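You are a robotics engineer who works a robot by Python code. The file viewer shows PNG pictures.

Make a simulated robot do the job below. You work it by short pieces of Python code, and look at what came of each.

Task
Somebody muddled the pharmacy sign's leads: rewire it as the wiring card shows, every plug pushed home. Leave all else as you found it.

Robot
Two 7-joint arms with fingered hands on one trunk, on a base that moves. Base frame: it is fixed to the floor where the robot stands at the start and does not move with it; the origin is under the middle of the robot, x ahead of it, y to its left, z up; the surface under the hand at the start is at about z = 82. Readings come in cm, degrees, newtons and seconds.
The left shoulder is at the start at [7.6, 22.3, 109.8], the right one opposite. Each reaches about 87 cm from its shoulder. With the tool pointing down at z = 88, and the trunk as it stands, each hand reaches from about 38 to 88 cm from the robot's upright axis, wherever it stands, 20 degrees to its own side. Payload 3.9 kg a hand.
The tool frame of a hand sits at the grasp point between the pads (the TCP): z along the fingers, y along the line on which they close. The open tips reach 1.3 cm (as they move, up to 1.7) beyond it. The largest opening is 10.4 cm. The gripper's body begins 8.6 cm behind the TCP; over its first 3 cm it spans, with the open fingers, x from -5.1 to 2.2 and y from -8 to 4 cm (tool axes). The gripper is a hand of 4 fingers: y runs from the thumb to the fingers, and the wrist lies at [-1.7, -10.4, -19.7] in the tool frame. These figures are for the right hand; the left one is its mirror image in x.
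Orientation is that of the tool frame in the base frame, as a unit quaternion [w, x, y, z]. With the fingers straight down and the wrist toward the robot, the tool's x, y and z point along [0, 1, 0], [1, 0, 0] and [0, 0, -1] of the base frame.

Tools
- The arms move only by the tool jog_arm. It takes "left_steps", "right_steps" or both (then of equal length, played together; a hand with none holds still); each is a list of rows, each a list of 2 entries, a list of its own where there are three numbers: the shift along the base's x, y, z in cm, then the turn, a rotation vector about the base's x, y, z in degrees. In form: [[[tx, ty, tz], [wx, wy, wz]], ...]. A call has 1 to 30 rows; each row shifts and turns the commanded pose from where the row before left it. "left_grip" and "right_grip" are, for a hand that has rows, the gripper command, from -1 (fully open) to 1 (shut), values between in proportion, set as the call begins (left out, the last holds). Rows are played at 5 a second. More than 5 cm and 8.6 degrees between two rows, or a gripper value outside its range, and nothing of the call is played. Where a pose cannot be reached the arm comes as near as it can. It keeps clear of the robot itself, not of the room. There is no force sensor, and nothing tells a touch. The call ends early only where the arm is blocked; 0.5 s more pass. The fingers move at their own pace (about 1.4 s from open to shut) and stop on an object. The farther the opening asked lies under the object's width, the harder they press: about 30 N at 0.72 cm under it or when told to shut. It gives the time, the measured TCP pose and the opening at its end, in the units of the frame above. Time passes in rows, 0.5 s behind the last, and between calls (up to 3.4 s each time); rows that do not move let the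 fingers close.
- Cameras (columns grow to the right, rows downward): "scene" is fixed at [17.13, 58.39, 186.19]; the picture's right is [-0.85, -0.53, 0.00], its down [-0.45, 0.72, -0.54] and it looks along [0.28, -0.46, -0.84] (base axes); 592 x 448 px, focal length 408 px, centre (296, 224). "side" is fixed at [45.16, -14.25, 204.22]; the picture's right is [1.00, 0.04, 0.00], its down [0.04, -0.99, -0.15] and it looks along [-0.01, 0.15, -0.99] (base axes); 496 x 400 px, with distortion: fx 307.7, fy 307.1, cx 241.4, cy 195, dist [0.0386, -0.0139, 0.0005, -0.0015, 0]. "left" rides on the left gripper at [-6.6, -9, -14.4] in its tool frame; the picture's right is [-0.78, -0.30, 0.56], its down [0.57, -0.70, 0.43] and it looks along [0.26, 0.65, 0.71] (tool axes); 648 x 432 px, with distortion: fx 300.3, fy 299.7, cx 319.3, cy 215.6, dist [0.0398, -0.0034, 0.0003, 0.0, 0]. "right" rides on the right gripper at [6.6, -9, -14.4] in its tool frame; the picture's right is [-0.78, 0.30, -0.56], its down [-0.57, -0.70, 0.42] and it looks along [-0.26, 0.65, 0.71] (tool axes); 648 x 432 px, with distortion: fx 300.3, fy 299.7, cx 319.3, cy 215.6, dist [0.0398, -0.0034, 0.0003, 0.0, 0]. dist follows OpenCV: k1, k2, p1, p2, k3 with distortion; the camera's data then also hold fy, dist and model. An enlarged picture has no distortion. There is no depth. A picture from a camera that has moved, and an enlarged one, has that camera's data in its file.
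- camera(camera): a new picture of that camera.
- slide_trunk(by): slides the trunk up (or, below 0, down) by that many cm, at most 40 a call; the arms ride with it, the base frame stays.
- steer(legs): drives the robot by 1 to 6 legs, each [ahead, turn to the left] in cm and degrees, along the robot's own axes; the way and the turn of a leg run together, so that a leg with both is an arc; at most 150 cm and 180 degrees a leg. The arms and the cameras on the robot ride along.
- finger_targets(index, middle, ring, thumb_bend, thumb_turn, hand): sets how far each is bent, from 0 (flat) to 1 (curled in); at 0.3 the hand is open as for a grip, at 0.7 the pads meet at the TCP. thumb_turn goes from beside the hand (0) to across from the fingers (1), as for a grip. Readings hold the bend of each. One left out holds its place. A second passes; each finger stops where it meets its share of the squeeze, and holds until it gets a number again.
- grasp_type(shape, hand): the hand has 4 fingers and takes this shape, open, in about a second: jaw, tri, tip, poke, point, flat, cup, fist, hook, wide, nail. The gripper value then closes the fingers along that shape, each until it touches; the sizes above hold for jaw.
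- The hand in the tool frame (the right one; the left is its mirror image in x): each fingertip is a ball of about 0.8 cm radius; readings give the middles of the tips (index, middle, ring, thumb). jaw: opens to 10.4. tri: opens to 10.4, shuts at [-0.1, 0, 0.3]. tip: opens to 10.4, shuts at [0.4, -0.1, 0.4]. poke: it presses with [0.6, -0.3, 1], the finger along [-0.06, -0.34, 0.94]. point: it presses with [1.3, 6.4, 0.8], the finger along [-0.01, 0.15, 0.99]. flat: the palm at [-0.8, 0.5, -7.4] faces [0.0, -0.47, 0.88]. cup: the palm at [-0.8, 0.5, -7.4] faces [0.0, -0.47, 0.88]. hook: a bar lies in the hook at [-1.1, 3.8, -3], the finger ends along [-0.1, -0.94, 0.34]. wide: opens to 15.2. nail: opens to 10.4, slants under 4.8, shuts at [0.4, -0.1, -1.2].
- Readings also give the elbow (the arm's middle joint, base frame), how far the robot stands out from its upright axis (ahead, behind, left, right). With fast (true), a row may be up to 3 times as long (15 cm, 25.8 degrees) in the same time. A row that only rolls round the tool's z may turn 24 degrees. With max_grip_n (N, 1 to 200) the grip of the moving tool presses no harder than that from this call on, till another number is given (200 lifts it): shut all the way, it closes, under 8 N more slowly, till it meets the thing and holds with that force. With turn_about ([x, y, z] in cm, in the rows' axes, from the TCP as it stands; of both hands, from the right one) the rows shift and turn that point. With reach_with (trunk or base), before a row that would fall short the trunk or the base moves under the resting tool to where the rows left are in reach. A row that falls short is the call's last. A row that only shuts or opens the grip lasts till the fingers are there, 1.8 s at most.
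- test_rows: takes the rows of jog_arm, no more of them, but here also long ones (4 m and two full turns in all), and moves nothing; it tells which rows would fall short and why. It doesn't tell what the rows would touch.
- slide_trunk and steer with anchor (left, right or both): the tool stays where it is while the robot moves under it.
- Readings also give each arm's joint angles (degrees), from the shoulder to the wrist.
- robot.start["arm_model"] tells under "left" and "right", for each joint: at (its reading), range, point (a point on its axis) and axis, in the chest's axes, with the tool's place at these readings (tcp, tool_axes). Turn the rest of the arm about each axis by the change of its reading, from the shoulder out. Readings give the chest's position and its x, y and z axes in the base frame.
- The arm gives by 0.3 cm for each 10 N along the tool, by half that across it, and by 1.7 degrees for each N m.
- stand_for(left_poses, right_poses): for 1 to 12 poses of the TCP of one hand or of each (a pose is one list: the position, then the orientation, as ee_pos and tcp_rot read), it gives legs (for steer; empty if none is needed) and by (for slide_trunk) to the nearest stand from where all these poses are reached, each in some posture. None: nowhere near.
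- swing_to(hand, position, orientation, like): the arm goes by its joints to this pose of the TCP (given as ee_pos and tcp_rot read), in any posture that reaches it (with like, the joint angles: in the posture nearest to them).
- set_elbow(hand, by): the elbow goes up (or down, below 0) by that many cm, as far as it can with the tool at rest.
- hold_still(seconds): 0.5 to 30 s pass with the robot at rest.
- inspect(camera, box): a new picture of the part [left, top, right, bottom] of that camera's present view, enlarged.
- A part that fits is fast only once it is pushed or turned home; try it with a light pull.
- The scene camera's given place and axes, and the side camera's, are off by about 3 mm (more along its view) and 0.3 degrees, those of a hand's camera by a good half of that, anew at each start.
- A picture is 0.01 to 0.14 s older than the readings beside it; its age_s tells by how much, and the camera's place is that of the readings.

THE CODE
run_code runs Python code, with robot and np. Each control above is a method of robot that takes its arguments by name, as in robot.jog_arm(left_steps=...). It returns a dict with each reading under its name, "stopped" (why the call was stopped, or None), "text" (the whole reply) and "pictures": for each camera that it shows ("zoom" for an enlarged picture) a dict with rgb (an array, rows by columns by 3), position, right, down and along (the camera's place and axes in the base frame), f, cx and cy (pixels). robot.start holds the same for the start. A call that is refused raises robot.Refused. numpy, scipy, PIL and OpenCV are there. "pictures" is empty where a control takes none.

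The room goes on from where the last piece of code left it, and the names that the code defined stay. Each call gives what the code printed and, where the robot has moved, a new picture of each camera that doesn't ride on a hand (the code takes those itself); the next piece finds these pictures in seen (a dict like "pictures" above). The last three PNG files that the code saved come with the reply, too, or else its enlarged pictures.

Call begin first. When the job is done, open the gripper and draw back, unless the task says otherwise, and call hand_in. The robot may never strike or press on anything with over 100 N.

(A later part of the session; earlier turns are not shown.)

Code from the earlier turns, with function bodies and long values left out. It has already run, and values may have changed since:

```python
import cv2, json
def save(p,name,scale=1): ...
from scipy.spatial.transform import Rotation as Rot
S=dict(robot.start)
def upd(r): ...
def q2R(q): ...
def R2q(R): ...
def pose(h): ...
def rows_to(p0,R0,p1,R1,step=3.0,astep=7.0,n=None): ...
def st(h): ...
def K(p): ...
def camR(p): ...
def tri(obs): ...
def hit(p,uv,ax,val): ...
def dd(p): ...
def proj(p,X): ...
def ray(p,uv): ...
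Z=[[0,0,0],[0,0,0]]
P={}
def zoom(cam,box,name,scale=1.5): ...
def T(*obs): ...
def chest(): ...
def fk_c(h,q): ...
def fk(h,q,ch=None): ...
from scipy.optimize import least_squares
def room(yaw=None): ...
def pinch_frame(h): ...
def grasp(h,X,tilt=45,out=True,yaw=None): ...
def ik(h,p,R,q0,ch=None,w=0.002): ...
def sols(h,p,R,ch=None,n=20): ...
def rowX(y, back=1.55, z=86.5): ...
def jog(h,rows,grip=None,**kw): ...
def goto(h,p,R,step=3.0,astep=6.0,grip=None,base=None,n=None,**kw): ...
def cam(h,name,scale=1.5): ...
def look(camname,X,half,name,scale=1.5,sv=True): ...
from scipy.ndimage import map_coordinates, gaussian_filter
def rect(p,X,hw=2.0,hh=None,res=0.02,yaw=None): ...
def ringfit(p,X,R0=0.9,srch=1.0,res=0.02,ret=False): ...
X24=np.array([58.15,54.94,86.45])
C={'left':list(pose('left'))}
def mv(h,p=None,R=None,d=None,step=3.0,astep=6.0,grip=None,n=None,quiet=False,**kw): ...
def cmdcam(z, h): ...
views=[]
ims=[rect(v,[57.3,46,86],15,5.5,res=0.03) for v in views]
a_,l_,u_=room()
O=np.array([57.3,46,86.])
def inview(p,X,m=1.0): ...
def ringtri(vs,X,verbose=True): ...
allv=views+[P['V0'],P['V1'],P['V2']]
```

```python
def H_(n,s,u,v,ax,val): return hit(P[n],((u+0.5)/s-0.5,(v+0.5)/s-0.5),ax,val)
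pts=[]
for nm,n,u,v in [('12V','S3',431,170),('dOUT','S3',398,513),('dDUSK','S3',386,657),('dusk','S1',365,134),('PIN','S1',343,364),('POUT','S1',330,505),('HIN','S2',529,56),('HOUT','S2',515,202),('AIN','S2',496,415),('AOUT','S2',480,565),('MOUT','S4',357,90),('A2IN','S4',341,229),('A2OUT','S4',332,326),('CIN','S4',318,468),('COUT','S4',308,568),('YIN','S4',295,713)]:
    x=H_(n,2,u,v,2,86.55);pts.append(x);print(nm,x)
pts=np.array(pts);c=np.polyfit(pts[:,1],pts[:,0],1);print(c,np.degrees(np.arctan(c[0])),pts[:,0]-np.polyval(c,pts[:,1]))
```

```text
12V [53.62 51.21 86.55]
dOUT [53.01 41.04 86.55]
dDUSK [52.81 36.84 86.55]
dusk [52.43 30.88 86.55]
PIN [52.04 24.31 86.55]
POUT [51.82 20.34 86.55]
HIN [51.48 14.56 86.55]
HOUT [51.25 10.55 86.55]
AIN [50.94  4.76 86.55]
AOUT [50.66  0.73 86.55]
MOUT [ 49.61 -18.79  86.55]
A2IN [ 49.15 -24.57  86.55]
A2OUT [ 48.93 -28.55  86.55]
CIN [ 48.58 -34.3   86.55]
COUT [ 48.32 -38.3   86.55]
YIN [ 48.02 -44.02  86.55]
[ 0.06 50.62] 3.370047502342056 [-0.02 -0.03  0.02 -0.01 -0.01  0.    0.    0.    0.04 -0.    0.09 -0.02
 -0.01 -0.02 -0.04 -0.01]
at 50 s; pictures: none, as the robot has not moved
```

```python
YAW=-3.4;a_,l_,u_=room()
SOCK={'24V':np.array([57.95,55.0,86.57]),'12V':np.array([57.68,50.54,86.57]),'dIN':np.array([57.32,44.52,86.57]),'dOUT':np.array([57.07,40.31,86.57]),'dDUSK':np.array([56.82,36.12,86.57])}
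def tips(h):
    p,R=pose(h);return p+np.array(S[h+'_fingertips'])@R.T
def circ(im,p,X,r,s,col):
    uv=proj(p,X)[0];d=np.linalg.norm(np.array(X)-p['position'])
    v=(np.array(X)-p['position'])/d;e1=np.cross(v,[0.1,0.2,1]);e1/=np.linalg.norm(e1);e2=np.cross(v,e1)
    t=np.linspace(0,2*np.pi,50);q=proj(p,np.array(X)+r*(np.outer(np.cos(t),e1)+np.outer(np.sin(t),e2)))
    cv2.polylines(im,[(((q+0.5)*s-0.5)*16).astype(np.int32)],True,col,1,cv2.LINE_AA,4)
def line(im,p,pts,s,col,closed=False):
    q=proj(p,pts);cv2.polylines(im,[(((q+0.5)*s-0.5)*16).astype(np.int32)],closed,col,1,cv2.LINE_AA,4)
def plugbox(im,p,X,s,col=(0,255,0),R=None,L=2.7,W=1.2,Hh=1.0):
    a,l,u=room() if R is None else R.T
    f=np.array([X+l*W/2*i+u*Hh/2*j for i,j in[(1,1),(-1,1),(-1,-1),(1,-1)]]);b=f-a*L
    line(im,p,f,s,col,True);line(im,p,b,s,col,True)
    for i in range(4): line(im,p,[f[i],b[i]],s,col)
def big(p,s=1.5): return cv2.resize(p['rgb'],None,fx=s,fy=s,interpolation=cv2.INTER_CUBIC)
def show(h,X,camname,half,name,s=1.5,box=True):
    z=look(camname,X-a_*1.5,half,name,sv=False);im=big(z,s)
    for t in tips(h)[[0,3]]: circ(im,z,t,0.8,s,(255,255,0))
    if box: plugbox(im,z,X,s)
    save(im,name+'.png');return z
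X=SOCK['12V']
p,R=grasp('left',X-a_*5+u_*7); mv('left',p,R)
p,R=grasp('left',X-a_*1.8+u_*2.6); mv('left',p,R,step=1.5)
print(S['left_fingertips'],tips('left'))
show('left',X+u_*0,'left',4,'a');show('left',X,'side',5,'b');show('left',X,'scene',5,'c')
```

```text
mv left at [52.97 50.71 93.9 ] err [ 0.22 -0.14 -0.18] ang [-0.17  0.02 -0.11] elb [10.05, 44.08, 98.61] j [   1.   46.   33.   92.   98.  -84. -106.] w 2.34
 mv left at [56.07 50.46 89.59] err [ 0.13 -0.2  -0.09] ang [-0.06  0.03 -0.06] elb [12.47, 43.32, 98.2] j [   6.   44.   28.   83.   95.  -81. -112.] w 2.34
[[-0.79, 1.89, 0.44], [1.08, -0.44, -4.56], [3.03, -0.65, -5.34], [-0.05, -2.13, 0.38]] [[56.06 48.42 89.12]
 [53.56 51.39 93.46]
 [54.35 52.09 95.29]
 [56.04 52.5  88.86]]
at 53 s; pictures: scene, side, a.png, b.png, c.png
```

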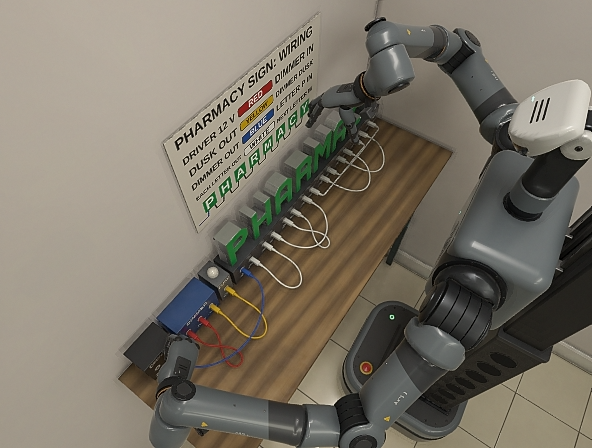

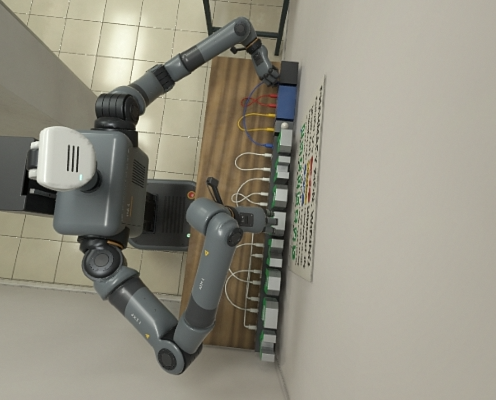

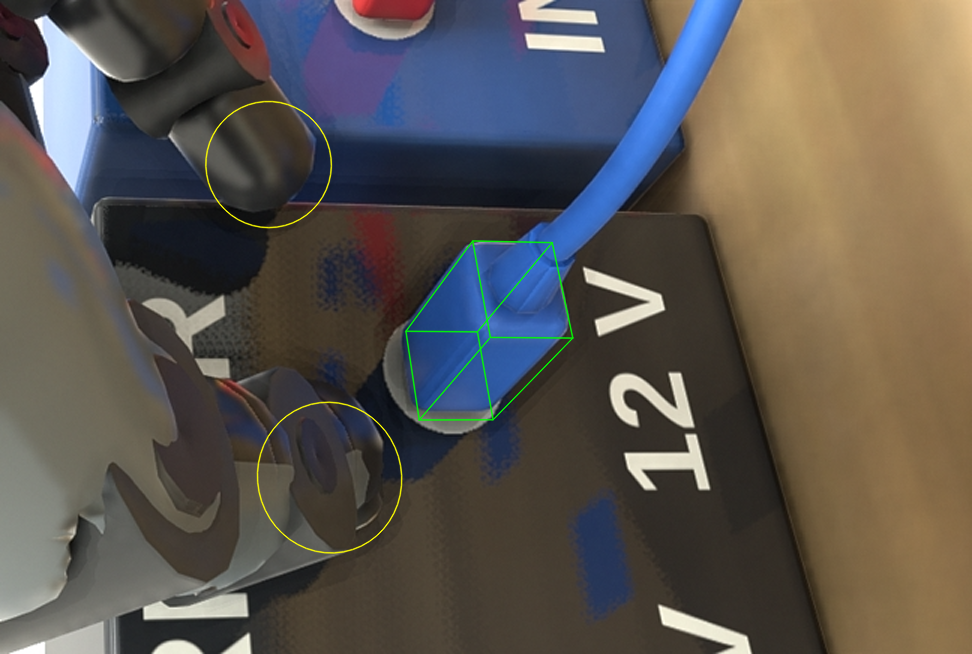

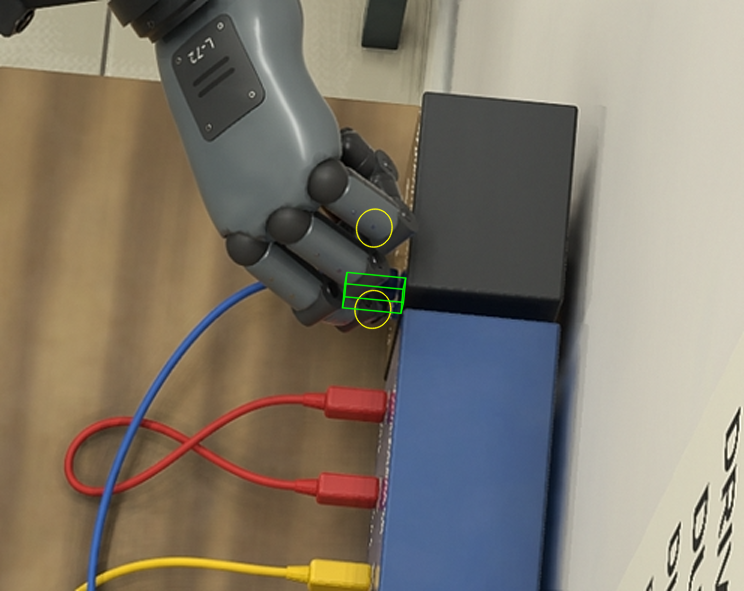

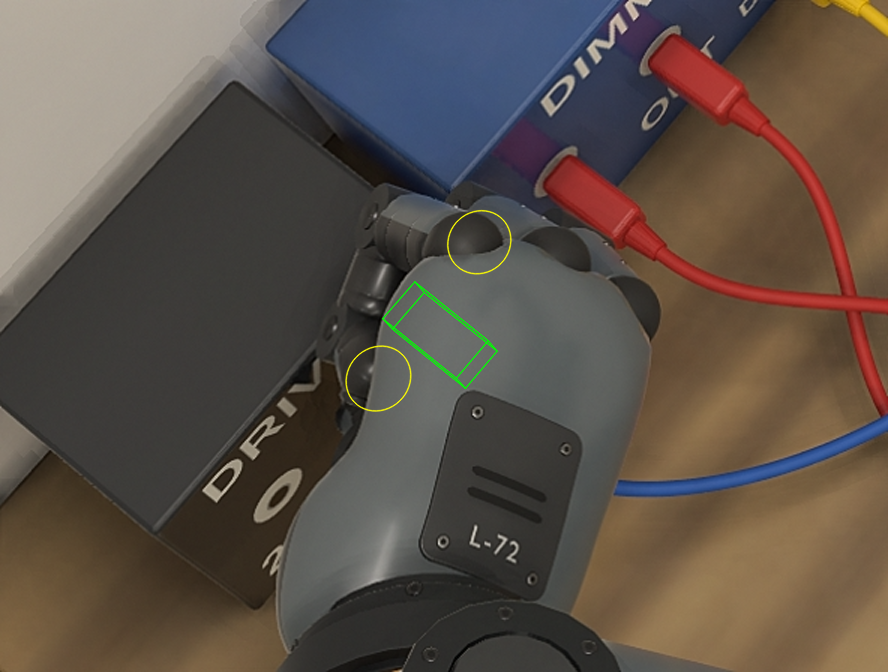

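```python
TILT=50
RES=0.02
def white(im): return im.astype(np.float32).min(2)
def mktemplate(vs,X,hw=1.9):
    st_=[]
    for v in vs:
        if not (inview(v,X) and inview(v,X-u_*2.8,1.7)): continue
        c,rad,n=ringfit(v,X,R0=0.8,srch=0.5)
        if n<28 or abs(rad-0.8)>0.05: continue
        g=white(rect(v,c-u_*2.8,hw,1.0));g=(g-np.percentile(g,30))/(np.percentile(g,95)-np.percentile(g,30));st_.append(np.clip(g,0,1))
    print(len(st_),'views');return np.median(st_,0).astype(np.float32)
def grads(g,clip=None):
    g=cv2.GaussianBlur(g,(0,0),1.5);gx=cv2.Sobel(g,cv2.CV_32F,1,0)/8;gy=cv2.Sobel(g,cv2.CV_32F,0,1)/8
    if clip:
        m=np.hypot(gx,gy);k=np.minimum(1,clip/np.maximum(m,1e-6));gx*=k/clip;gy*=k/clip
    return gx,gy
def textfit(p,X,tpl,srch=0.8,ret=False):
    th,tw=tpl.shape;hw=(tw-1)/2*RES+srch;hh=(th-1)/2*RES+srch
    im=rect(p,X-u_*2.8,hw,hh);gx,gy=grads(white(im),12);tx,ty=grads(tpl)
    sc=(cv2.matchTemplate(gx,tx,cv2.TM_CCORR)+cv2.matchTemplate(gy,ty,cv2.TM_CCORR))/np.hypot(tx,ty).sum()
    iy,ix=np.unravel_index(sc[1:-1,1:-1].argmax(),(sc.shape[0]-2,sc.shape[1]-2));iy+=1;ix+=1
    dx=0.5*(sc[iy,ix-1]-sc[iy,ix+1])/(sc[iy,ix-1]-2*sc[iy,ix]+sc[iy,ix+1]);dy=0.5*(sc[iy-1,ix]-sc[iy+1,ix])/(sc[iy-1,ix]-2*sc[iy,ix]+sc[iy+1,ix])
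    Xc=X-(ix+dx-(sc.shape[1]-1)/2)*RES*l_-(iy+dy-(sc.shape[0]-1)/2)*RES*u_
    return Xc,float(sc[iy,ix])
TPL={k:mktemplate(allv,SOCK[k]) for k in SOCK}
save((np.hstack(list(TPL.values()))*255).astype(np.uint8),'a.png')
for v in allv:
    if inview(v,SOCK['12V']): print(ringfit(v,SOCK['12V'],0.8,0.5)[0],textfit(v,SOCK['12V'],TPL['12V']))
X=SOCK['12V']
p,R=grasp('left',X-a_*1.8+u_*2.0,TILT); mv('left',p,R,step=1.5)
z=show('left',X,'left',4,'b'); print(textfit(z,X,TPL['12V']),ringfit(z,X,0.8,0.5))
```

```text
5 views
4 views
5 views
4 views
4 views
[57.68 50.55 86.54] (array([57.68, 50.55, 86.54]), 0.8860809803009033)
[57.67 50.44 86.54] (array([57.67, 50.44, 86.53]), 0.8189972043037415)
[57.68 50.57 86.64] (array([57.68, 50.57, 86.65]), 0.8333567380905151)
[57.68 50.59 86.65] (array([57.68, 50.59, 86.65]), 0.8669611215591431)
[57.68 50.6  86.6 ] (array([57.68, 50.61, 86.61]), 0.8559433817863464)
 mv left at [56.14 50.58 89.13] err [ 0.24 -0.08  0.05] ang [-0.38  0.08 -0.08] elb [12.07, 42.43, 97.46] j [   5.   42.   30.   83.   96.  -80. -118.] w 2.34
(array([57.68, 50.46, 86.58]), 0.8842604160308838) (array([57.68, 50.47, 86.59]), np.float64(0.812337505535602), 54)
at 54 s; pictures: scene, side, a.png, b.png
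```

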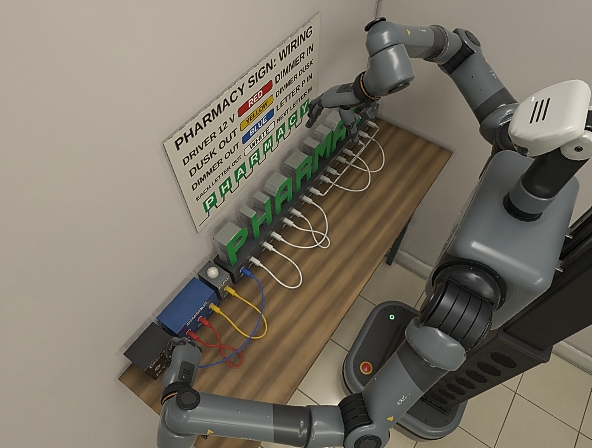

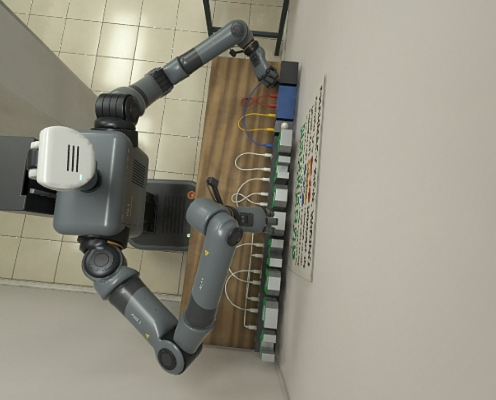

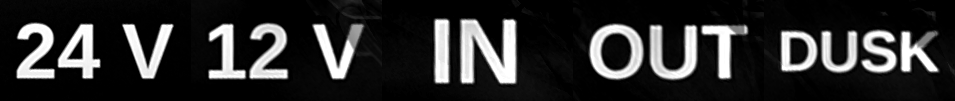

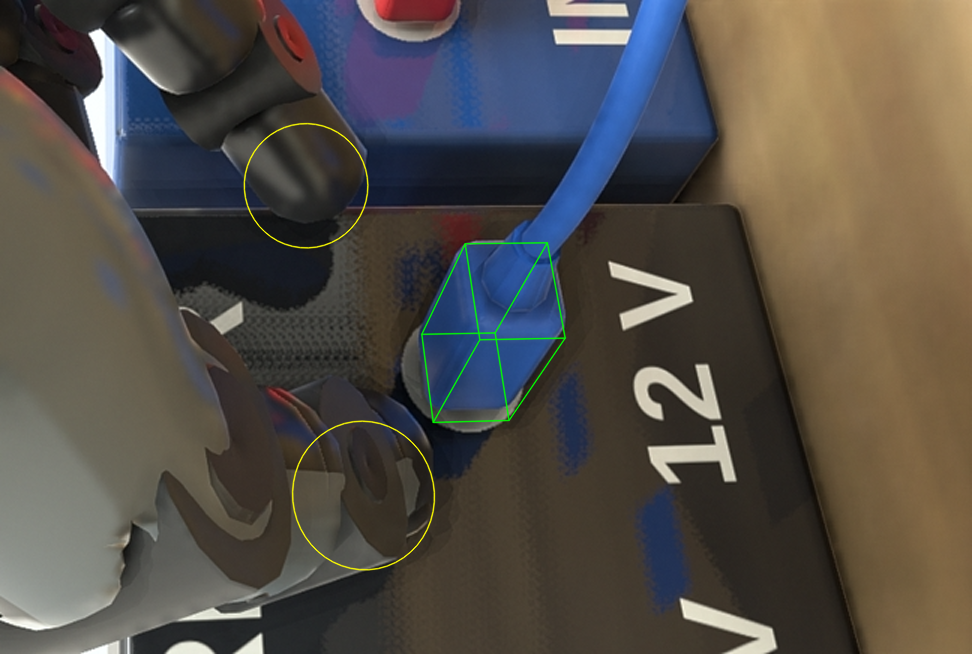

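```python
def Rroom(): return np.array(room()).T
def pinch_pt(h):
    p,R=pose(h);return p+R@pinch_frame(h)[0]
def rel(h,name,half=4.0,nm='tmp'):
    X=SOCK[name];z=look(h,X-u_*1.2,half,nm,sv=False)
    Xc,sc=textfit(z,X,TPL[name])
    return Rroom().T@(pinch_pt(h)-Xc),sc,Xc
def servo(h,name,want,tol=0.05,it=4,axes=(1,1,1),gain=1.0,xtol=0.15):
    for i in range(it+1):
        r,sc,Xc=rel(h,name);e=(np.array(want)-r)*np.array(axes)
        print('  servo',name,'rel',r,'score',round(sc,2))
        if sc<0.3: print('  LOW SCORE');return None
        if (abs(e[1:]).max()<tol and abs(e[0])<xtol) or i==it: return r
        if abs(e[0])<xtol: e[0]=0
        mv(h,d=Rroom()@e*gain,quiet=True,step=1.0)
r,sc,Xc=rel('left','12V');print(r,sc)
mv('left',d=Rroom()@(np.array([-1.6,0,0.1])-r),step=0.7)
servo('left','12V',[-1.6,0,0],tol=0.07)
z=show('left',X,'left',4,'b');show('left',X,'side',5,'c')
```

```text
[-1.55  0.01  2.04] 0.8878741264343262
 mv left at [56.13 50.53 87.14] err [ 0.28 -0.12 -0.  ] ang [-0.24  0.19 -0.14] elb [12.25, 42.21, 96.88] j [   5.   41.   29.   81.   96.  -79. -120.] w 2.34
  servo 12V rel [-1.56 -0.17  0.07] score 0.86
  servo 12V rel [-1.67  0.22  0.05] score 0.86
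  servo 12V rel [-1.61 -0.04 -0.04] score 0.87
at 56 s; pictures: scene, side, b.png, c.png
```

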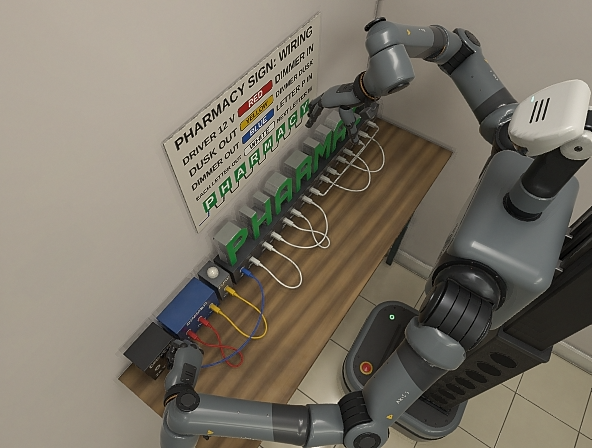

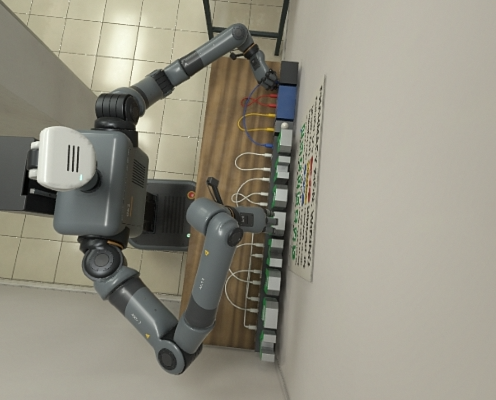

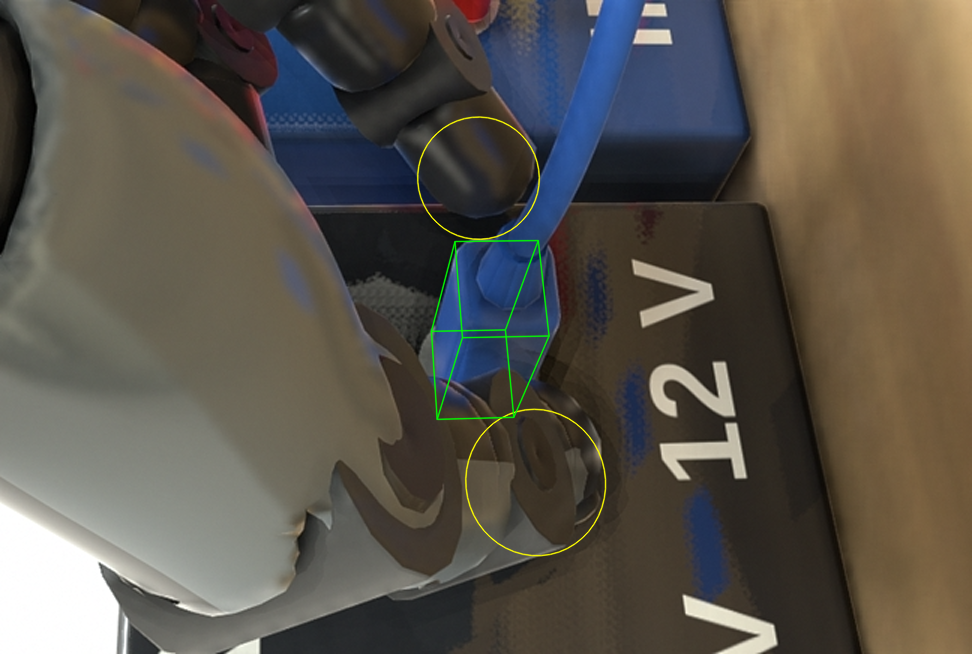

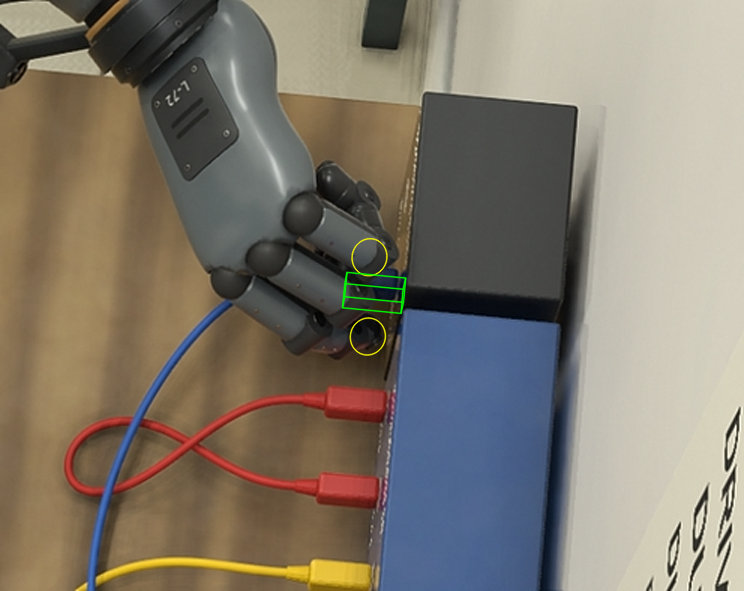

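```python
r=upd(robot.hold_still(seconds=1)); print(rel('left','12V')[:2])
r=upd(robot.jog_arm(left_steps=[Z],left_grip=1.0,max_grip_n=30))
print(S['left_width'],S['left_bend'],S['left_fingertips']); print(r['text'][-400:])
print(rel('left','12V')[:2], pose('left')[0]-C['left'][0])
GB=[190,170,406,314]
def ginspect(h,name,sv=True):
    p0,R0=pose(h)
    z=look(h,pinch_pt(h)-a_*0.3,3.5,name,sv=sv);return z
z=ginspect('left','G0')
```

```text
(array([-1.6 , -0.04, -0.02]), 0.868313193321228)
0.88 [0.71, 0.94, 0.96, 0.64, 1.0] [[-0.73, 0.51, 0.38], [1.08, -0.35, -4.88], [2.98, -0.72, -5.56], [0.2, -1.47, 0.16]]
ngles: [79.8, 62.2, -39.4, 114.9, -107.5, 101.6, -117.2]
right_elbow: [30.78, -40.56, 123.65]
left joints allow a turn about the tool's z of: [360.0, -120.0]
trunk travel left (down, up): [-63.0, 31.0]
robot x, y, heading: [-0.11, 0.24, 0.2]
stands out: [57.7, 23.5, 68.1, 47.9]
chest position: [-0.03, 0.05, 117.6]
chest axes: [[1.0, 0.0011, -0.0003], [-0.0011, 1.0, -0.0003], [0.0003, 0.0003, 1.0]]
(array([-1.58, -0.07, -0.25]), 0.8677515983581543) [ 0.26 -0.02 -0.12]
at 58 s; pictures: scene, side, G0.png
```

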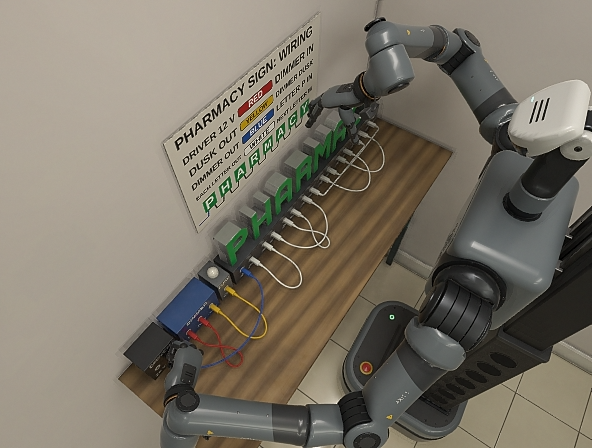

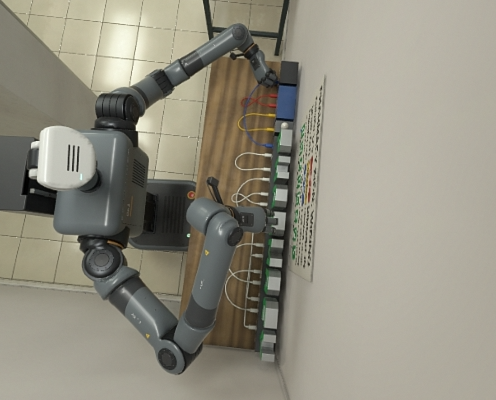

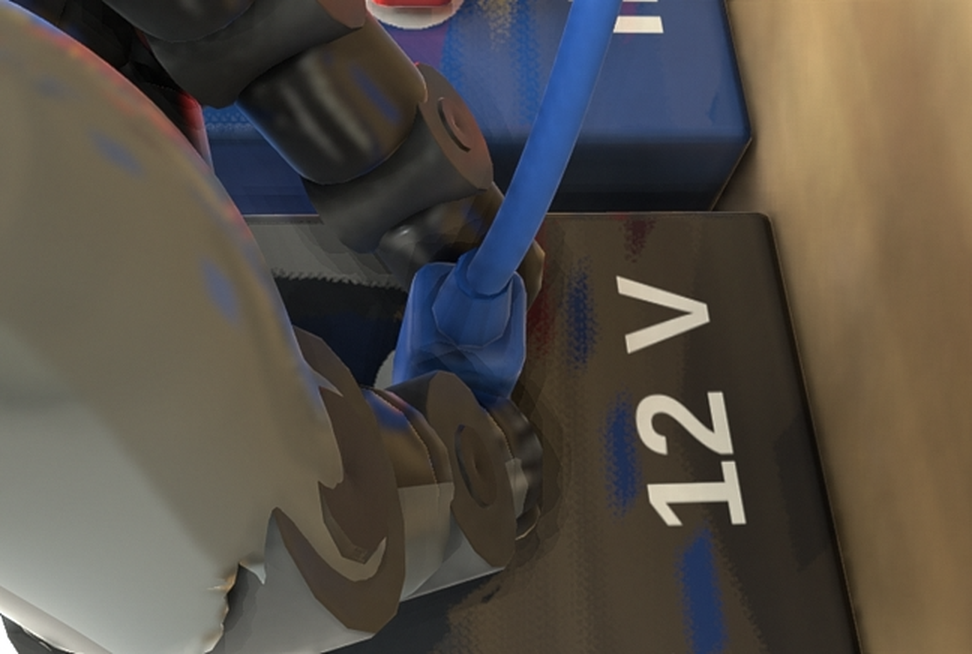

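```python
def fixz(h,name,box=None):
    # same box every time, for comparing how the plug sits in the hand
    box=box or GB[h]
    z=robot.inspect(camera=h,box=box)['pictures']['zoom'];P[name]=z;return z
f=robot.camera(camera='left')['pictures']['left'];uv=proj(f,pinch_pt('left')-a_*0.5)[0];print(uv)
GB={'left':[int(uv[0]-66),int(uv[1]-44),int(uv[0]-66)+132,int(uv[1]-44)+88]}
mv('left',d=[0,0,-0.15]); print(rel('left','12V')[:2])
ims=[fixz('left','g0')['rgb']]
for k in range(3):
    mv('left',d=-a_*(0.5 if k<2 else 1.5),step=0.25); print(rel('left','12V')[:2],S['left_fingertips'][0],S['left_fingertips'][3])
    ims.append(fixz('left','g%d'%(k+1))['rgb'])
save(np.vstack([np.hstack(ims[:2]),np.hstack(ims[2:])]),'a.png')
show('left',X,'side',5,'c',box=False)
```

```text
[333.03 271.29]
 mv left at [56.   50.66 86.69] err [ 0.15  0.06 -0.18] ang [-0.38  0.06  0.19] elb [12.34, 41.93, 96.58] j [   5.   41.   29.   81.   96.  -79. -120.] w 0.53
(array([-1.7 , -0.02, -0.36]), 0.8798424005508423)
 mv left at [55.87 50.65 86.91] err [0.52 0.02 0.04] ang [-0.1  -0.13  0.2 ] elb [11.83, 42.03, 96.73] j [   5.   40.   30.   82.   96.  -79. -121.] w 0.44
(array([-1.83, -0.11, -0.18]), 0.8743667602539062) [-0.73, 0.51, 0.38] [0.41, -1.29, 0.12]
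 mv left at [54.96 50.62 86.81] err [ 0.11 -0.04 -0.06] ang [-0.17  0.1   0.02] elb [11.0, 42.35, 96.62] j [   3.   40.   30.   83.   96.  -80. -120.] w 0.44
(array([-2.73, -0.2 , -0.19]), 0.8865404725074768) [-0.78, 0.57, 0.45] [0.19, -1.42, 0.11]
 mv left at [53.37 50.51 86.85] err [ 0.02 -0.24 -0.02] ang [-0.24  0.19 -0.14] elb [9.49, 42.31, 96.54] j [   0.   40.   31.   86.   98.  -79. -120.] w 0.63
(array([-4.32, -0.33, -0.18]), 0.8920362591743469) [-0.78, 0.57, 0.45] [-0.07, -1.5, 0.22]
at 63 s; pictures: scene, side, a.png, c.png
```

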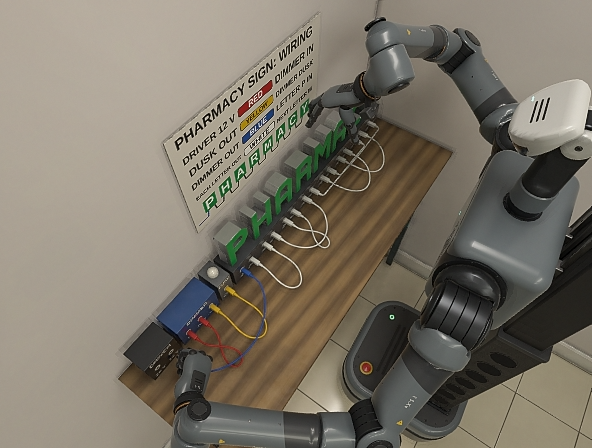

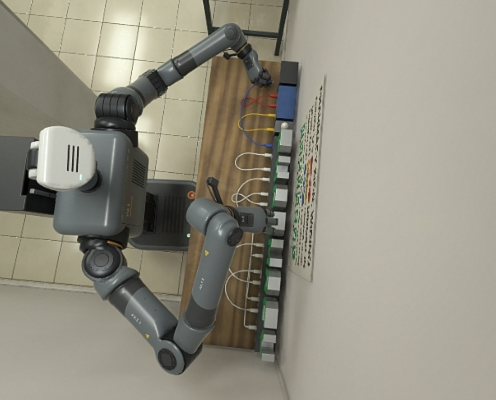

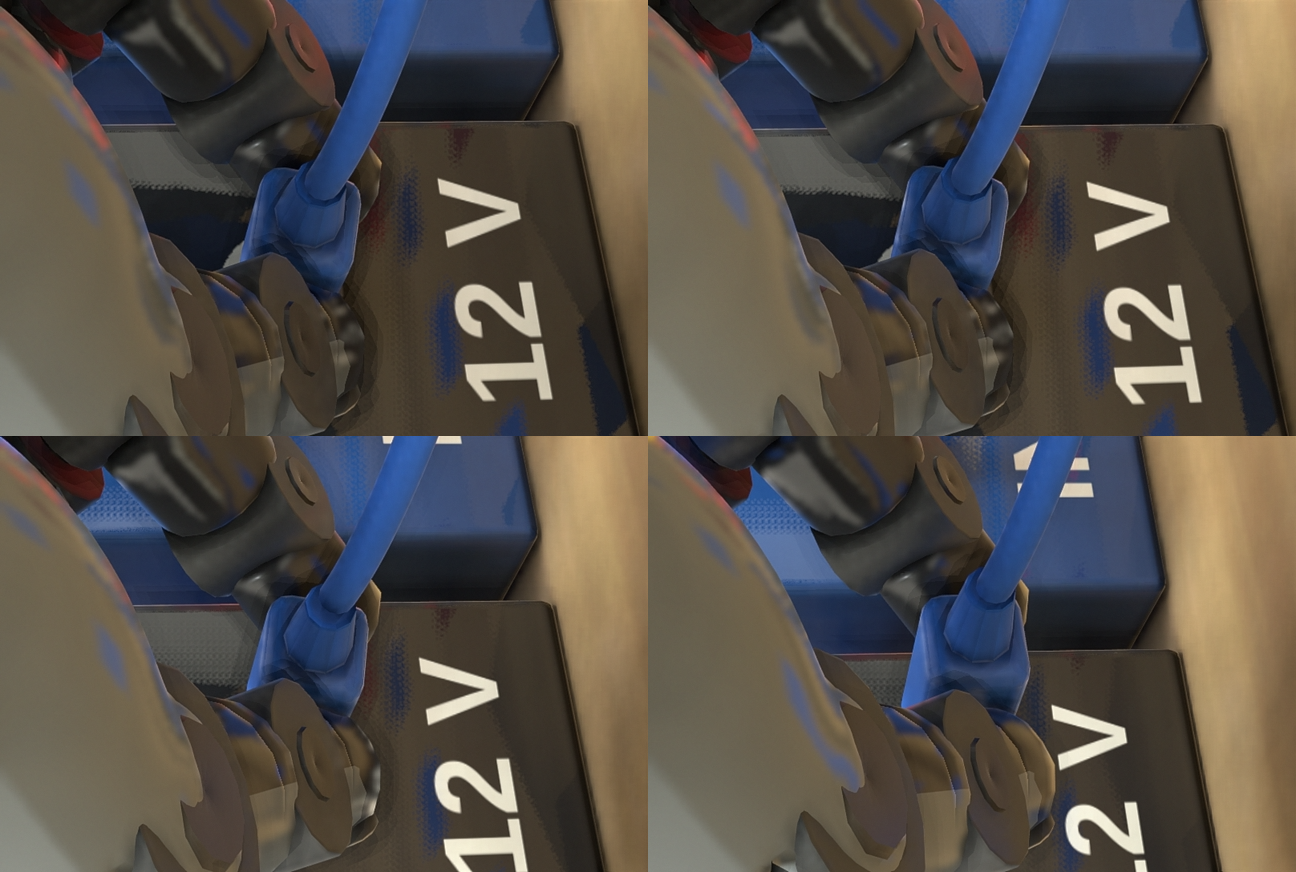

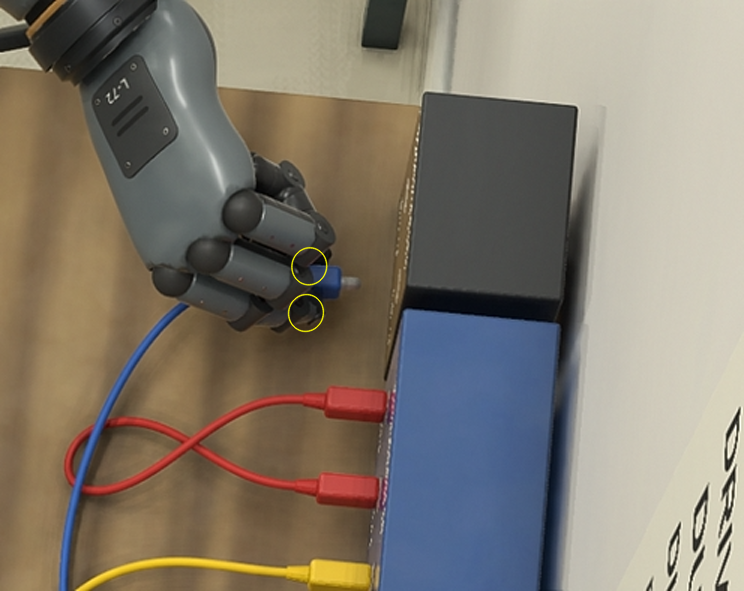

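```python
def crop(z,X,half,name=None,out=700):
    uv=proj(z,X)[0];d=np.dot(np.array(X)-z['position'],z['along']);hp=half*z['f']/d;s=out/(2*hp)
    q=dict(z);q['f']=z['f']*s;q['fy']=z.get('fy',z['f'])*s
    q['cx']=(z['cx']-uv[0])*s+out/2;q['cy']=(z['cy']-uv[1])*s+out/2
    M=np.array([[s,0,out/2-uv[0]*s],[0,s,out/2-uv[1]*s]])
    q['rgb']=cv2.warpAffine(z['rgb'],M,(out,out),flags=cv2.INTER_CUBIC)
    if name: P[name]=q
    return q
z=look('side',X-a_*1.5,1,'t',sv=False);q=crop(z,X-a_*1.5+l_*0.5,4,'top');save(q,'a.png')
z=look('left',pinch_pt('left')-a_*0.6,1,'hb',sv=False);save(z,'b.png',1.5)
print(z['f'])
```

```text
1805.2
at 63 s; pictures: a.png, b.png
```

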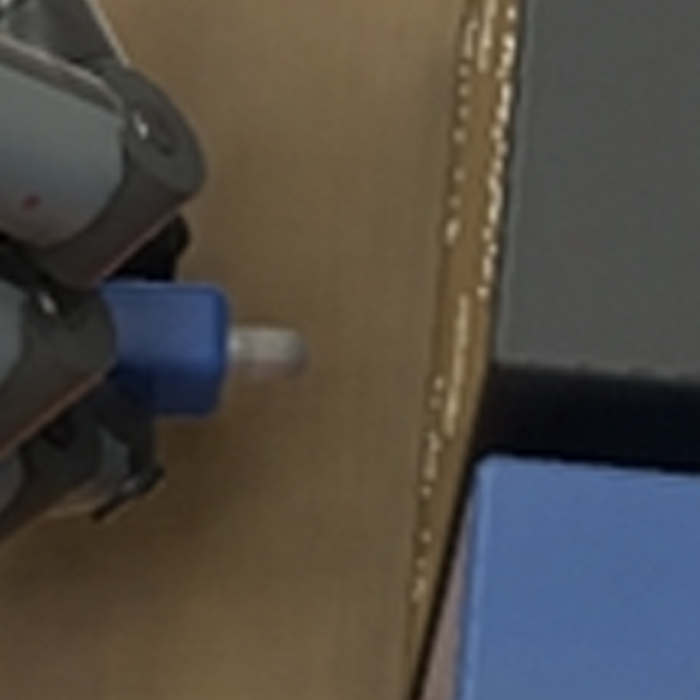

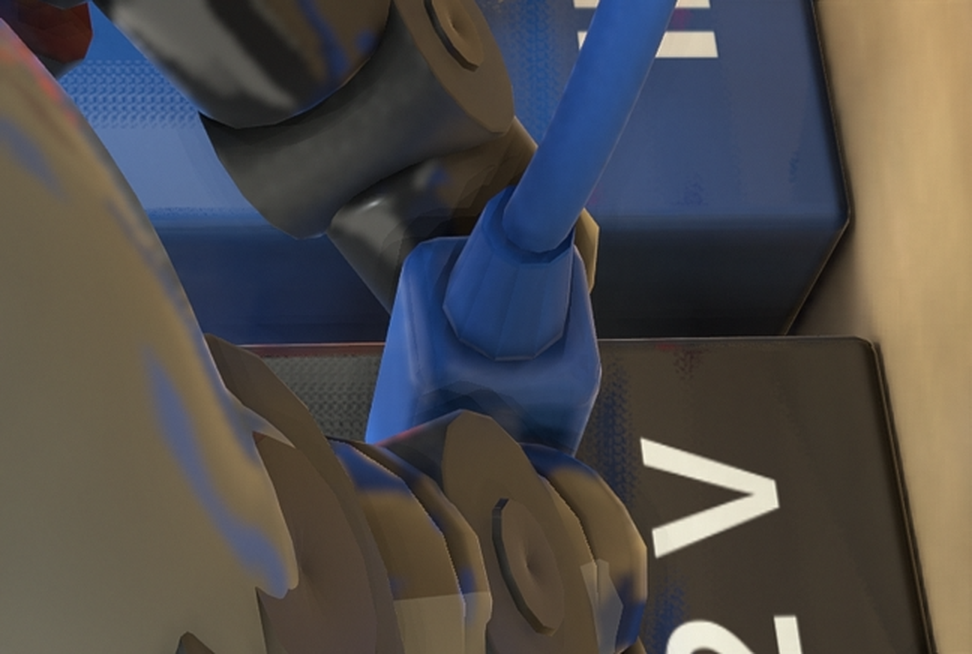

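```python
from scipy.spatial import ConvexHull
def fib(n):
    i=np.arange(n)+0.5;ph=np.arccos(1-2*i/n);th=np.pi*(1+5**0.5)*i
    return np.c_[np.cos(th)*np.sin(ph),np.sin(th)*np.sin(ph),np.cos(ph)]
SPH=np.vstack([fib(160),np.eye(3),-np.eye(3)])
PM=dict(W=1.2,H=1.0,L=2.6,g=0.05,r=0.15,r0=0.36,r1=0.26,Lc=1.0)
def body_pts(m):
    out=[]
    for sx in(1,-1):
        for sy in(1,-1):
            for sz in(1,-1):
                s=np.array([sx,sy,sz]);c=np.array([-m['g']-m['L']/2,0,0])+s*(np.array([m['L'],m['W'],m['H']])/2-m['r'])
                out.append(c+m['r']*SPH[(SPH*s>=0).all(1)])
    return np.vstack(out)
TH=np.linspace(0,2*np.pi,48,endpoint=False)
def disc(x,r): return np.c_[np.full(48,x),r*np.cos(TH),r*np.sin(TH)]
def cone_pts(m): return np.vstack([disc(-m['g']-m['L'],m['r0']),disc(-m['g']-m['L']-m['Lc'],m['r1'])])
def pin_pts(m): return np.vstack([disc(-m['g'],0.275),disc(0.8,0.275),disc(0.9,0.18)])
def pj(p,X):
    Y=(X-np.array(p['position']))@camR(p).T
    return np.c_[Y[:,0]/Y[:,2]*p['f']+p['cx'],Y[:,1]/Y[:,2]*p.get('fy',p['f'])+p['cy']]
def contour(uv,step=4):
    hv=uv[ConvexHull(uv).vertices];nx=np.roll(hv,-1,0);L=np.linalg.norm(nx-hv,axis=1);cs=np.r_[0,np.cumsum(L)]
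    t=np.arange(0,cs[-1],step);i=np.searchsorted(cs,t,'right')-1;d=(nx-hv)[i]/L[i,None]
    return hv[i]+d*(t-cs[i])[:,None],np.c_[d[:,1],-d[:,0]],hv
def inside(hv,pts,m=0): 
    h=hv.astype(np.float32);return np.array([cv2.pointPolygonTest(h,(float(a),float(b)),True)>-m for a,b in pts])
def plugness(rgb,col):
    f=rgb.astype(np.float32);r,g,b=f[...,0],f[...,1],f[...,2]
    v={'red':r-np.maximum(g,b),'blue':b-r+0.3*b,'white':np.minimum(np.minimum(r,g),b),'yellow':(r+g)/2-b}[col]
    return cv2.GaussianBlur(v,(0,0),0.8)
def edges(g,pts,nrm,k,thr):
    t=np.arange(-k,k+0.01,0.25);Q=pts[:,None,:]+t[None,:,None]*nrm[:,None,:]
    v=map_coordinates(g,[Q[...,1],Q[...,0]],order=1,mode='nearest');d=-(v[:,4:]-v[:,:-4]);tt=t[2:-2]
    j=(d*np.exp(-0.5*(tt/(0.9*k))**2)).argmax(1);s=d[np.arange(len(j)),j]
    ok=(s>thr)&(j>0)&(j<d.shape[1]-1)
    return (pts+tt[j][:,None]*nrm)[ok],nrm[ok]
def supp(uv,e,n): return (e*n).sum(1)-(n@uv.T).max(1)
def drawplug(z,X,R,m=None,s=1.5,pin=True,im=None,ed=None):
    m=m or PM
    if im is None: im=big(z,s)
    for pts,col in [(body_pts(m),(0,255,0)),(cone_pts(m),(0,255,255))]+([(pin_pts(m),(255,0,255))] if pin else []):
        uv=pj(z,X+pts@R.T);hv=uv[ConvexHull(uv).vertices]
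        cv2.polylines(im,[(((hv+0.5)*s-0.5)*16).astype(np.int32)],True,col,1,cv2.LINE_AA,4)
    if ed is not None:
        for e in ed: cv2.circle(im,(int((e[0]+.5)*s),int((e[1]+.5)*s)),1,(255,255,0),-1)
    return im
data=[]
for v in views:
    for nm in['dIN','dOUT']:
        if inview(v,SOCK[nm]) and inview(v,SOCK[nm]-a_*4,0.6):
            c,rad,n=ringfit(v,SOCK[nm],0.8,0.5);data.append((v,c,plugness(v['rgb'],'red')))
print(len(data));keys=list(PM);Rr=Rroom()
for it,k in enumerate([8,5,3,3]):
    obs=[]
    for v,c,g in data:
        ub=pj(v,c+body_pts(PM)@Rr.T);uc=pj(v,c+cone_pts(PM)@Rr.T)
        pb,nb,hb=contour(ub,2);pc,nc,hc=contour(uc,2)
        kb=~inside(hc,pb,4);kc=~inside(hb,pc,3)
        obs.append((v,c,edges(g,pb[kb],nb[kb],k,12),edges(g,pc[kc],nc[kc],k,12)))
    def f(x):
        m=dict(zip(keys,x));B=body_pts(m)@Rr.T;Cc=cone_pts(m)@Rr.T;o=[]
        for v,c,eb,ec in obs: o+= [supp(pj(v,c+B),*eb),supp(pj(v,c+Cc),*ec)]
        return np.concatenate(o)
    s=least_squares(f,[PM[k_] for k_ in keys],loss='cauchy',f_scale=0.7);PM=dict(zip(keys,s.x));print({k_:round(float(v_),3) for k_,v_ in PM.items()},np.median(abs(s.fun)))
ims=[]
for v,c,g in data[:6]:
    q=crop(v,c-a_*1.8,2.5,out=400);ims.append(drawplug(q,c,Rr,s=1,pin=False))
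save(np.vstack([np.hstack(ims[:3]),np.hstack(ims[3:6])]),'a.png')
```

```text
6
{'W': 1.235, 'H': 1.235, 'L': 2.795, 'g': 0.029, 'r': 0.319, 'r0': 0.395, 'r1': 0.242, 'Lc': 1.021} 0.28196032542933835
{'W': 1.227, 'H': 1.244, 'L': 2.814, 'g': 0.027, 'r': 0.313, 'r0': 0.415, 'r1': 0.209, 'Lc': 1.152} 0.2663425011625975
{'W': 1.227, 'H': 1.247, 'L': 2.815, 'g': 0.027, 'r': 0.313, 'r0': 0.433, 'r1': 0.174, 'Lc': 1.255} 0.25085194575697756
{'W': 1.229, 'H': 1.247, 'L': 2.817, 'g': 0.027, 'r': 0.314, 'r0': 0.452, 'r1': 0.149, 'Lc': 1.357} 0.2480181527023042
at 63 s; pictures: a.png
```

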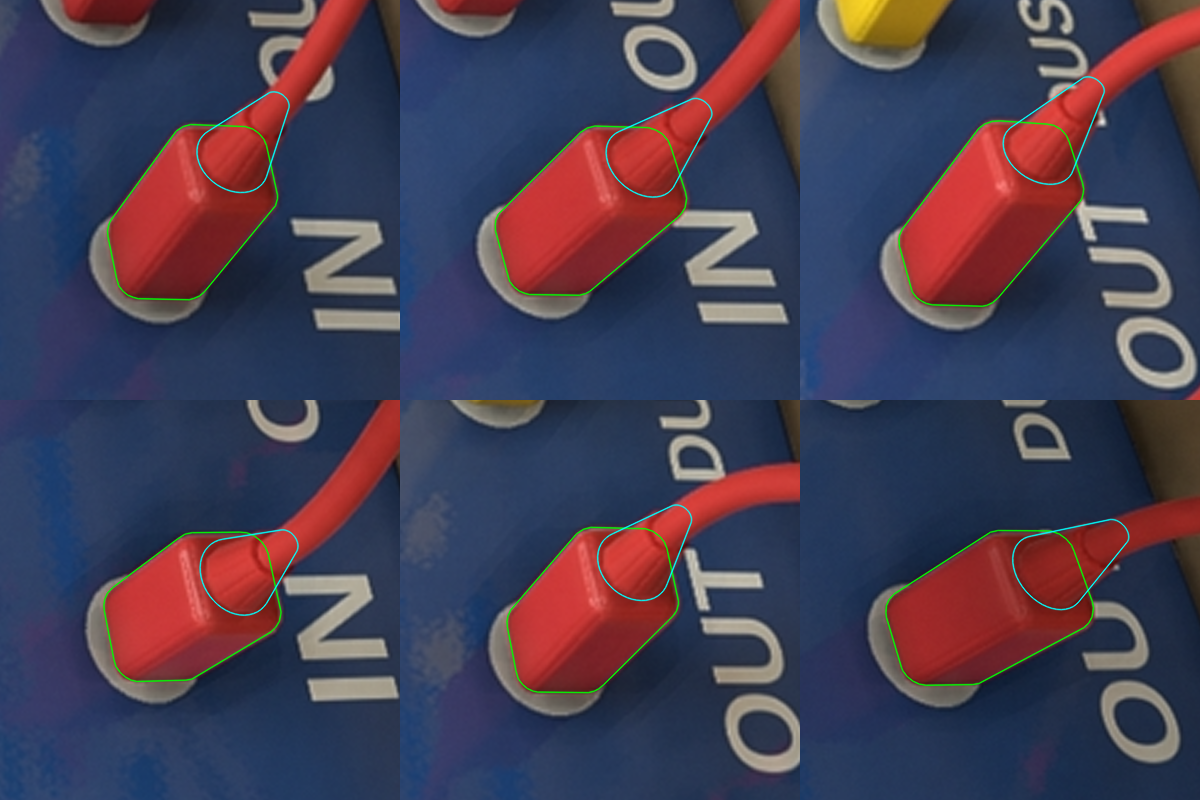

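```python
PM=dict(W=1.2,H=1.2,L=2.8,g=0.03,r=0.25,r0=0.38,r1=0.26,Lc=0.95)
keys2=['g','r']
def f(x):
    m=dict(PM);m.update(zip(keys2,x));B=body_pts(m)@Rr.T
    return np.concatenate([supp(pj(v,c+B),*eb) for v,c,eb,ec in obs])
s=least_squares(f,[0.03,0.25],loss='cauchy',f_scale=0.7);print(s.x,np.median(abs(s.fun)));PM.update(zip(keys2,s.x))
BP=body_pts(PM);CP=cone_pts(PM);CEN=np.array([-1.6,0,0])
def ppose(x,X0,R0):
    R=Rot.from_rotvec(Rroom()@x[3:],degrees=True).as_matrix()@R0
    return X0+R0@CEN+Rroom()@x[:3]-R@CEN,R
def fitplug(z,X0,R0,col,mask=None,ks=(16,10,6,4,3),thr=6,sig=(0.1,0.2,0.2,8,6,6)):
    g=plugness(z['rgb'],col);x=np.zeros(6);sig=np.array(sig)
    for k in ks:
        X,R=ppose(x,X0,R0);ub=pj(z,X+BP@R.T);uc=pj(z,X+CP@R.T)
        pb,nb,hb=contour(ub,2);pc,nc,hc=contour(uc,2)
        keep=~inside(hc,pb,6)
        if mask is not None: keep&=mask(pb)
        e,n=edges(g,pb[keep],nb[keep],k,thr)
        def f(x):
            X,R=ppose(x,X0,R0);r=supp(pj(z,X+BP@R.T),e,n);c=max(0.7,k/6)
            return np.r_[np.sign(r)*np.sqrt(np.log1p((r/c)**2)),2*x/sig]
        s=least_squares(f,x,x_scale=sig,diff_step=None);x=s.x
    X,R=ppose(x,X0,R0);res=supp(pj(z,X+BP@R.T),e,n)
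    return X,R,x,e[abs(res)<1.2]
z=P['hb'];X0=pinch_pt('left')+a_*1.6+u_*0.1+l_*0.0
X1,R1,x,e=fitplug(z,X0,Rr,'blue',mask=lambda p:p[:,1]<292)
print(x,len(e),'tip rel pinch',Rr.T@(X1+R1[:,0]*0.9-pinch_pt('left')))
save(drawplug(z,X1,R1,ed=e),'a.png')
save(drawplug(P['top'],X1,R1,s=1),'b.png')
```

```text
[0.04 0.26] 0.19200860863844582
[ 0.05  0.19 -0.13  0.09  0.34  1.93] 148 tip rel pinch [ 2.55  0.27 -0.04]
at 63 s; pictures: a.png, b.png
```

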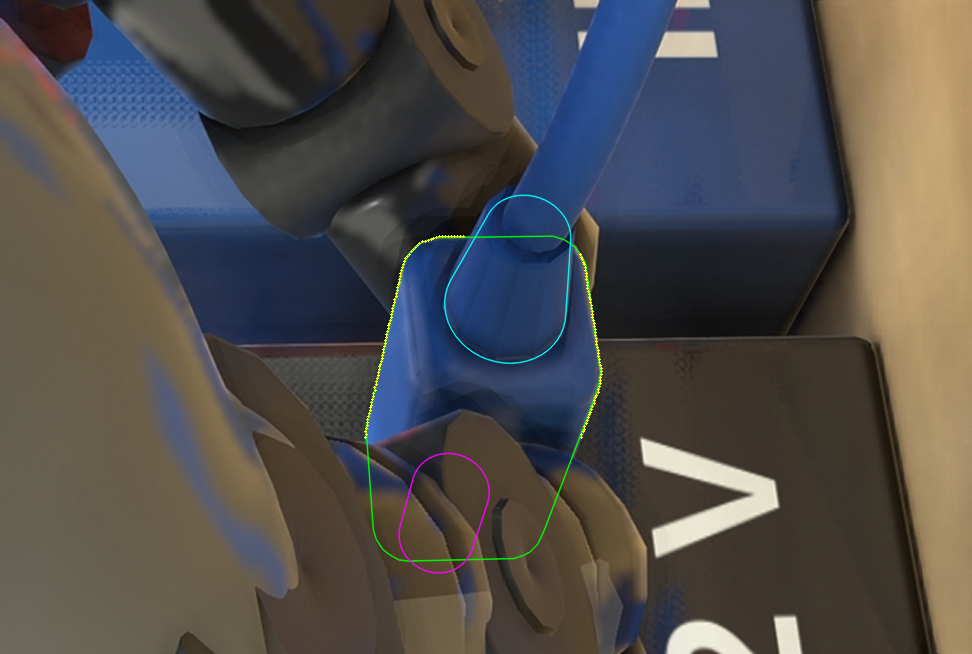

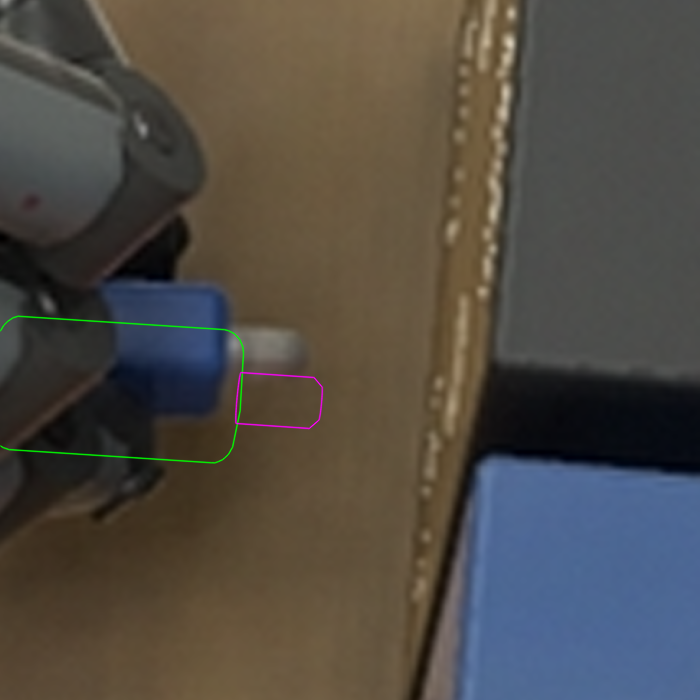

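```python
def chs(x,y,th,z):
    return np.array([x,y,z],float),Rot.from_euler('z',th,degrees=True).as_matrix()
def rowS(y): return np.array([57.07+(y-40.31)*np.tan(np.radians(3.4)),y,86.57])
for (bx,by,th,cz) in [(0,0,25,112),(0,0,35,112),(0,0,45,112),(0,12,20,114),(0,18,15,114)]:
    print('stand',bx,by,th,cz)
    for h,y,bk in [('right',50.5,1.6),('right',28,10),('left',40.3,1.6),('left',56,8)]:
        p,R=grasp(h,rowS(y)-a_*bk,50); ss=sols(h,p,R,chs(bx,by,th,cz),n=6)
        print('  ',h,y,[(round(m),q.round().astype(int).tolist(),e.round().tolist()) for m,q,e in ss[:1]])
```

```text
stand 0 0 25 112
   right 50.5 [(8, [74, -15, -74, 29, -2, -44, 36], [31.0, 7.0, 103.0])]
   right 28 [(35, [35, 20, -66, 109, -24, -76, 20], [35.0, -14.0, 90.0])]
   left 40.3 [(70, [44, 55, -54, 72, -36, 45, 41], [6.0, 49.0, 102.0])]
   left 56 [(51, [65, 66, -96, 56, 9, 63, 13], [7.0, 51.0, 110.0])]
stand 0 0 35 112
   right 50.5 [(26, [62, 3, -64, 52, -10, -56, 31], [37.0, 6.0, 99.0])]
   right 28 [(30, [13, 14, -50, 114, -36, -72, 4], [28.0, -13.0, 85.0])]
   left 40.3 [(62, [63, 45, -77, 64, -18, 43, 31], [7.0, 48.0, 105.0])]
   left 56 [(35, [70, 45, -99, 37, 8, 69, 16], [8.0, 48.0, 108.0])]
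stand 0 0 45 112
   right 50.5 [(40, [54, 17, -58, 68, -13, -63, 29], [40.0, 6.0, 97.0])]
   right 28 [(22, [6, 20, -44, 122, -38, -74, 6], [30.0, -13.0, 85.0])]
   left 40.3 [(45, [71, 26, -83, 47, -16, 50, 29], [7.0, 44.0, 105.0])]
   left 56 []
stand 0 12 20 114
   right 50.5 [(25, [52, 2, -65, 69, -17, -55, 24], [35.0, 7.0, 97.0])]
   right 28 [(20, [18, 32, -63, 124, -29, -66, 14], [28.0, -15.0, 90.0])]
   left 40.3 [(52, [41, 61, -61, 92, -37, 24, 45], [8.0, 62.0, 104.0])]
   left 56 [(63, [28, 69, -45, 81, -28, 46, 32], [1.0, 63.0, 105.0])]
stand 0 18 15 114
   right 50.5 [(26, [44, 3, -62, 79, -19, -55, 16], [32.0, 7.0, 94.0])]
   right 28 [(15, [12, 36, -60, 129, -28, -60, 9], [24.0, -14.0, 90.0])]
   left 40.3 [(46, [35, 61, -54, 98, -54, 18, 61], [10.0, 67.0, 103.0])]
   left 56 [(49, [16, 75, -39, 95, -27, 35, 33], [1.0, 69.0, 106.0])]
at 63 s; pictures: none, as the robot has not moved
```

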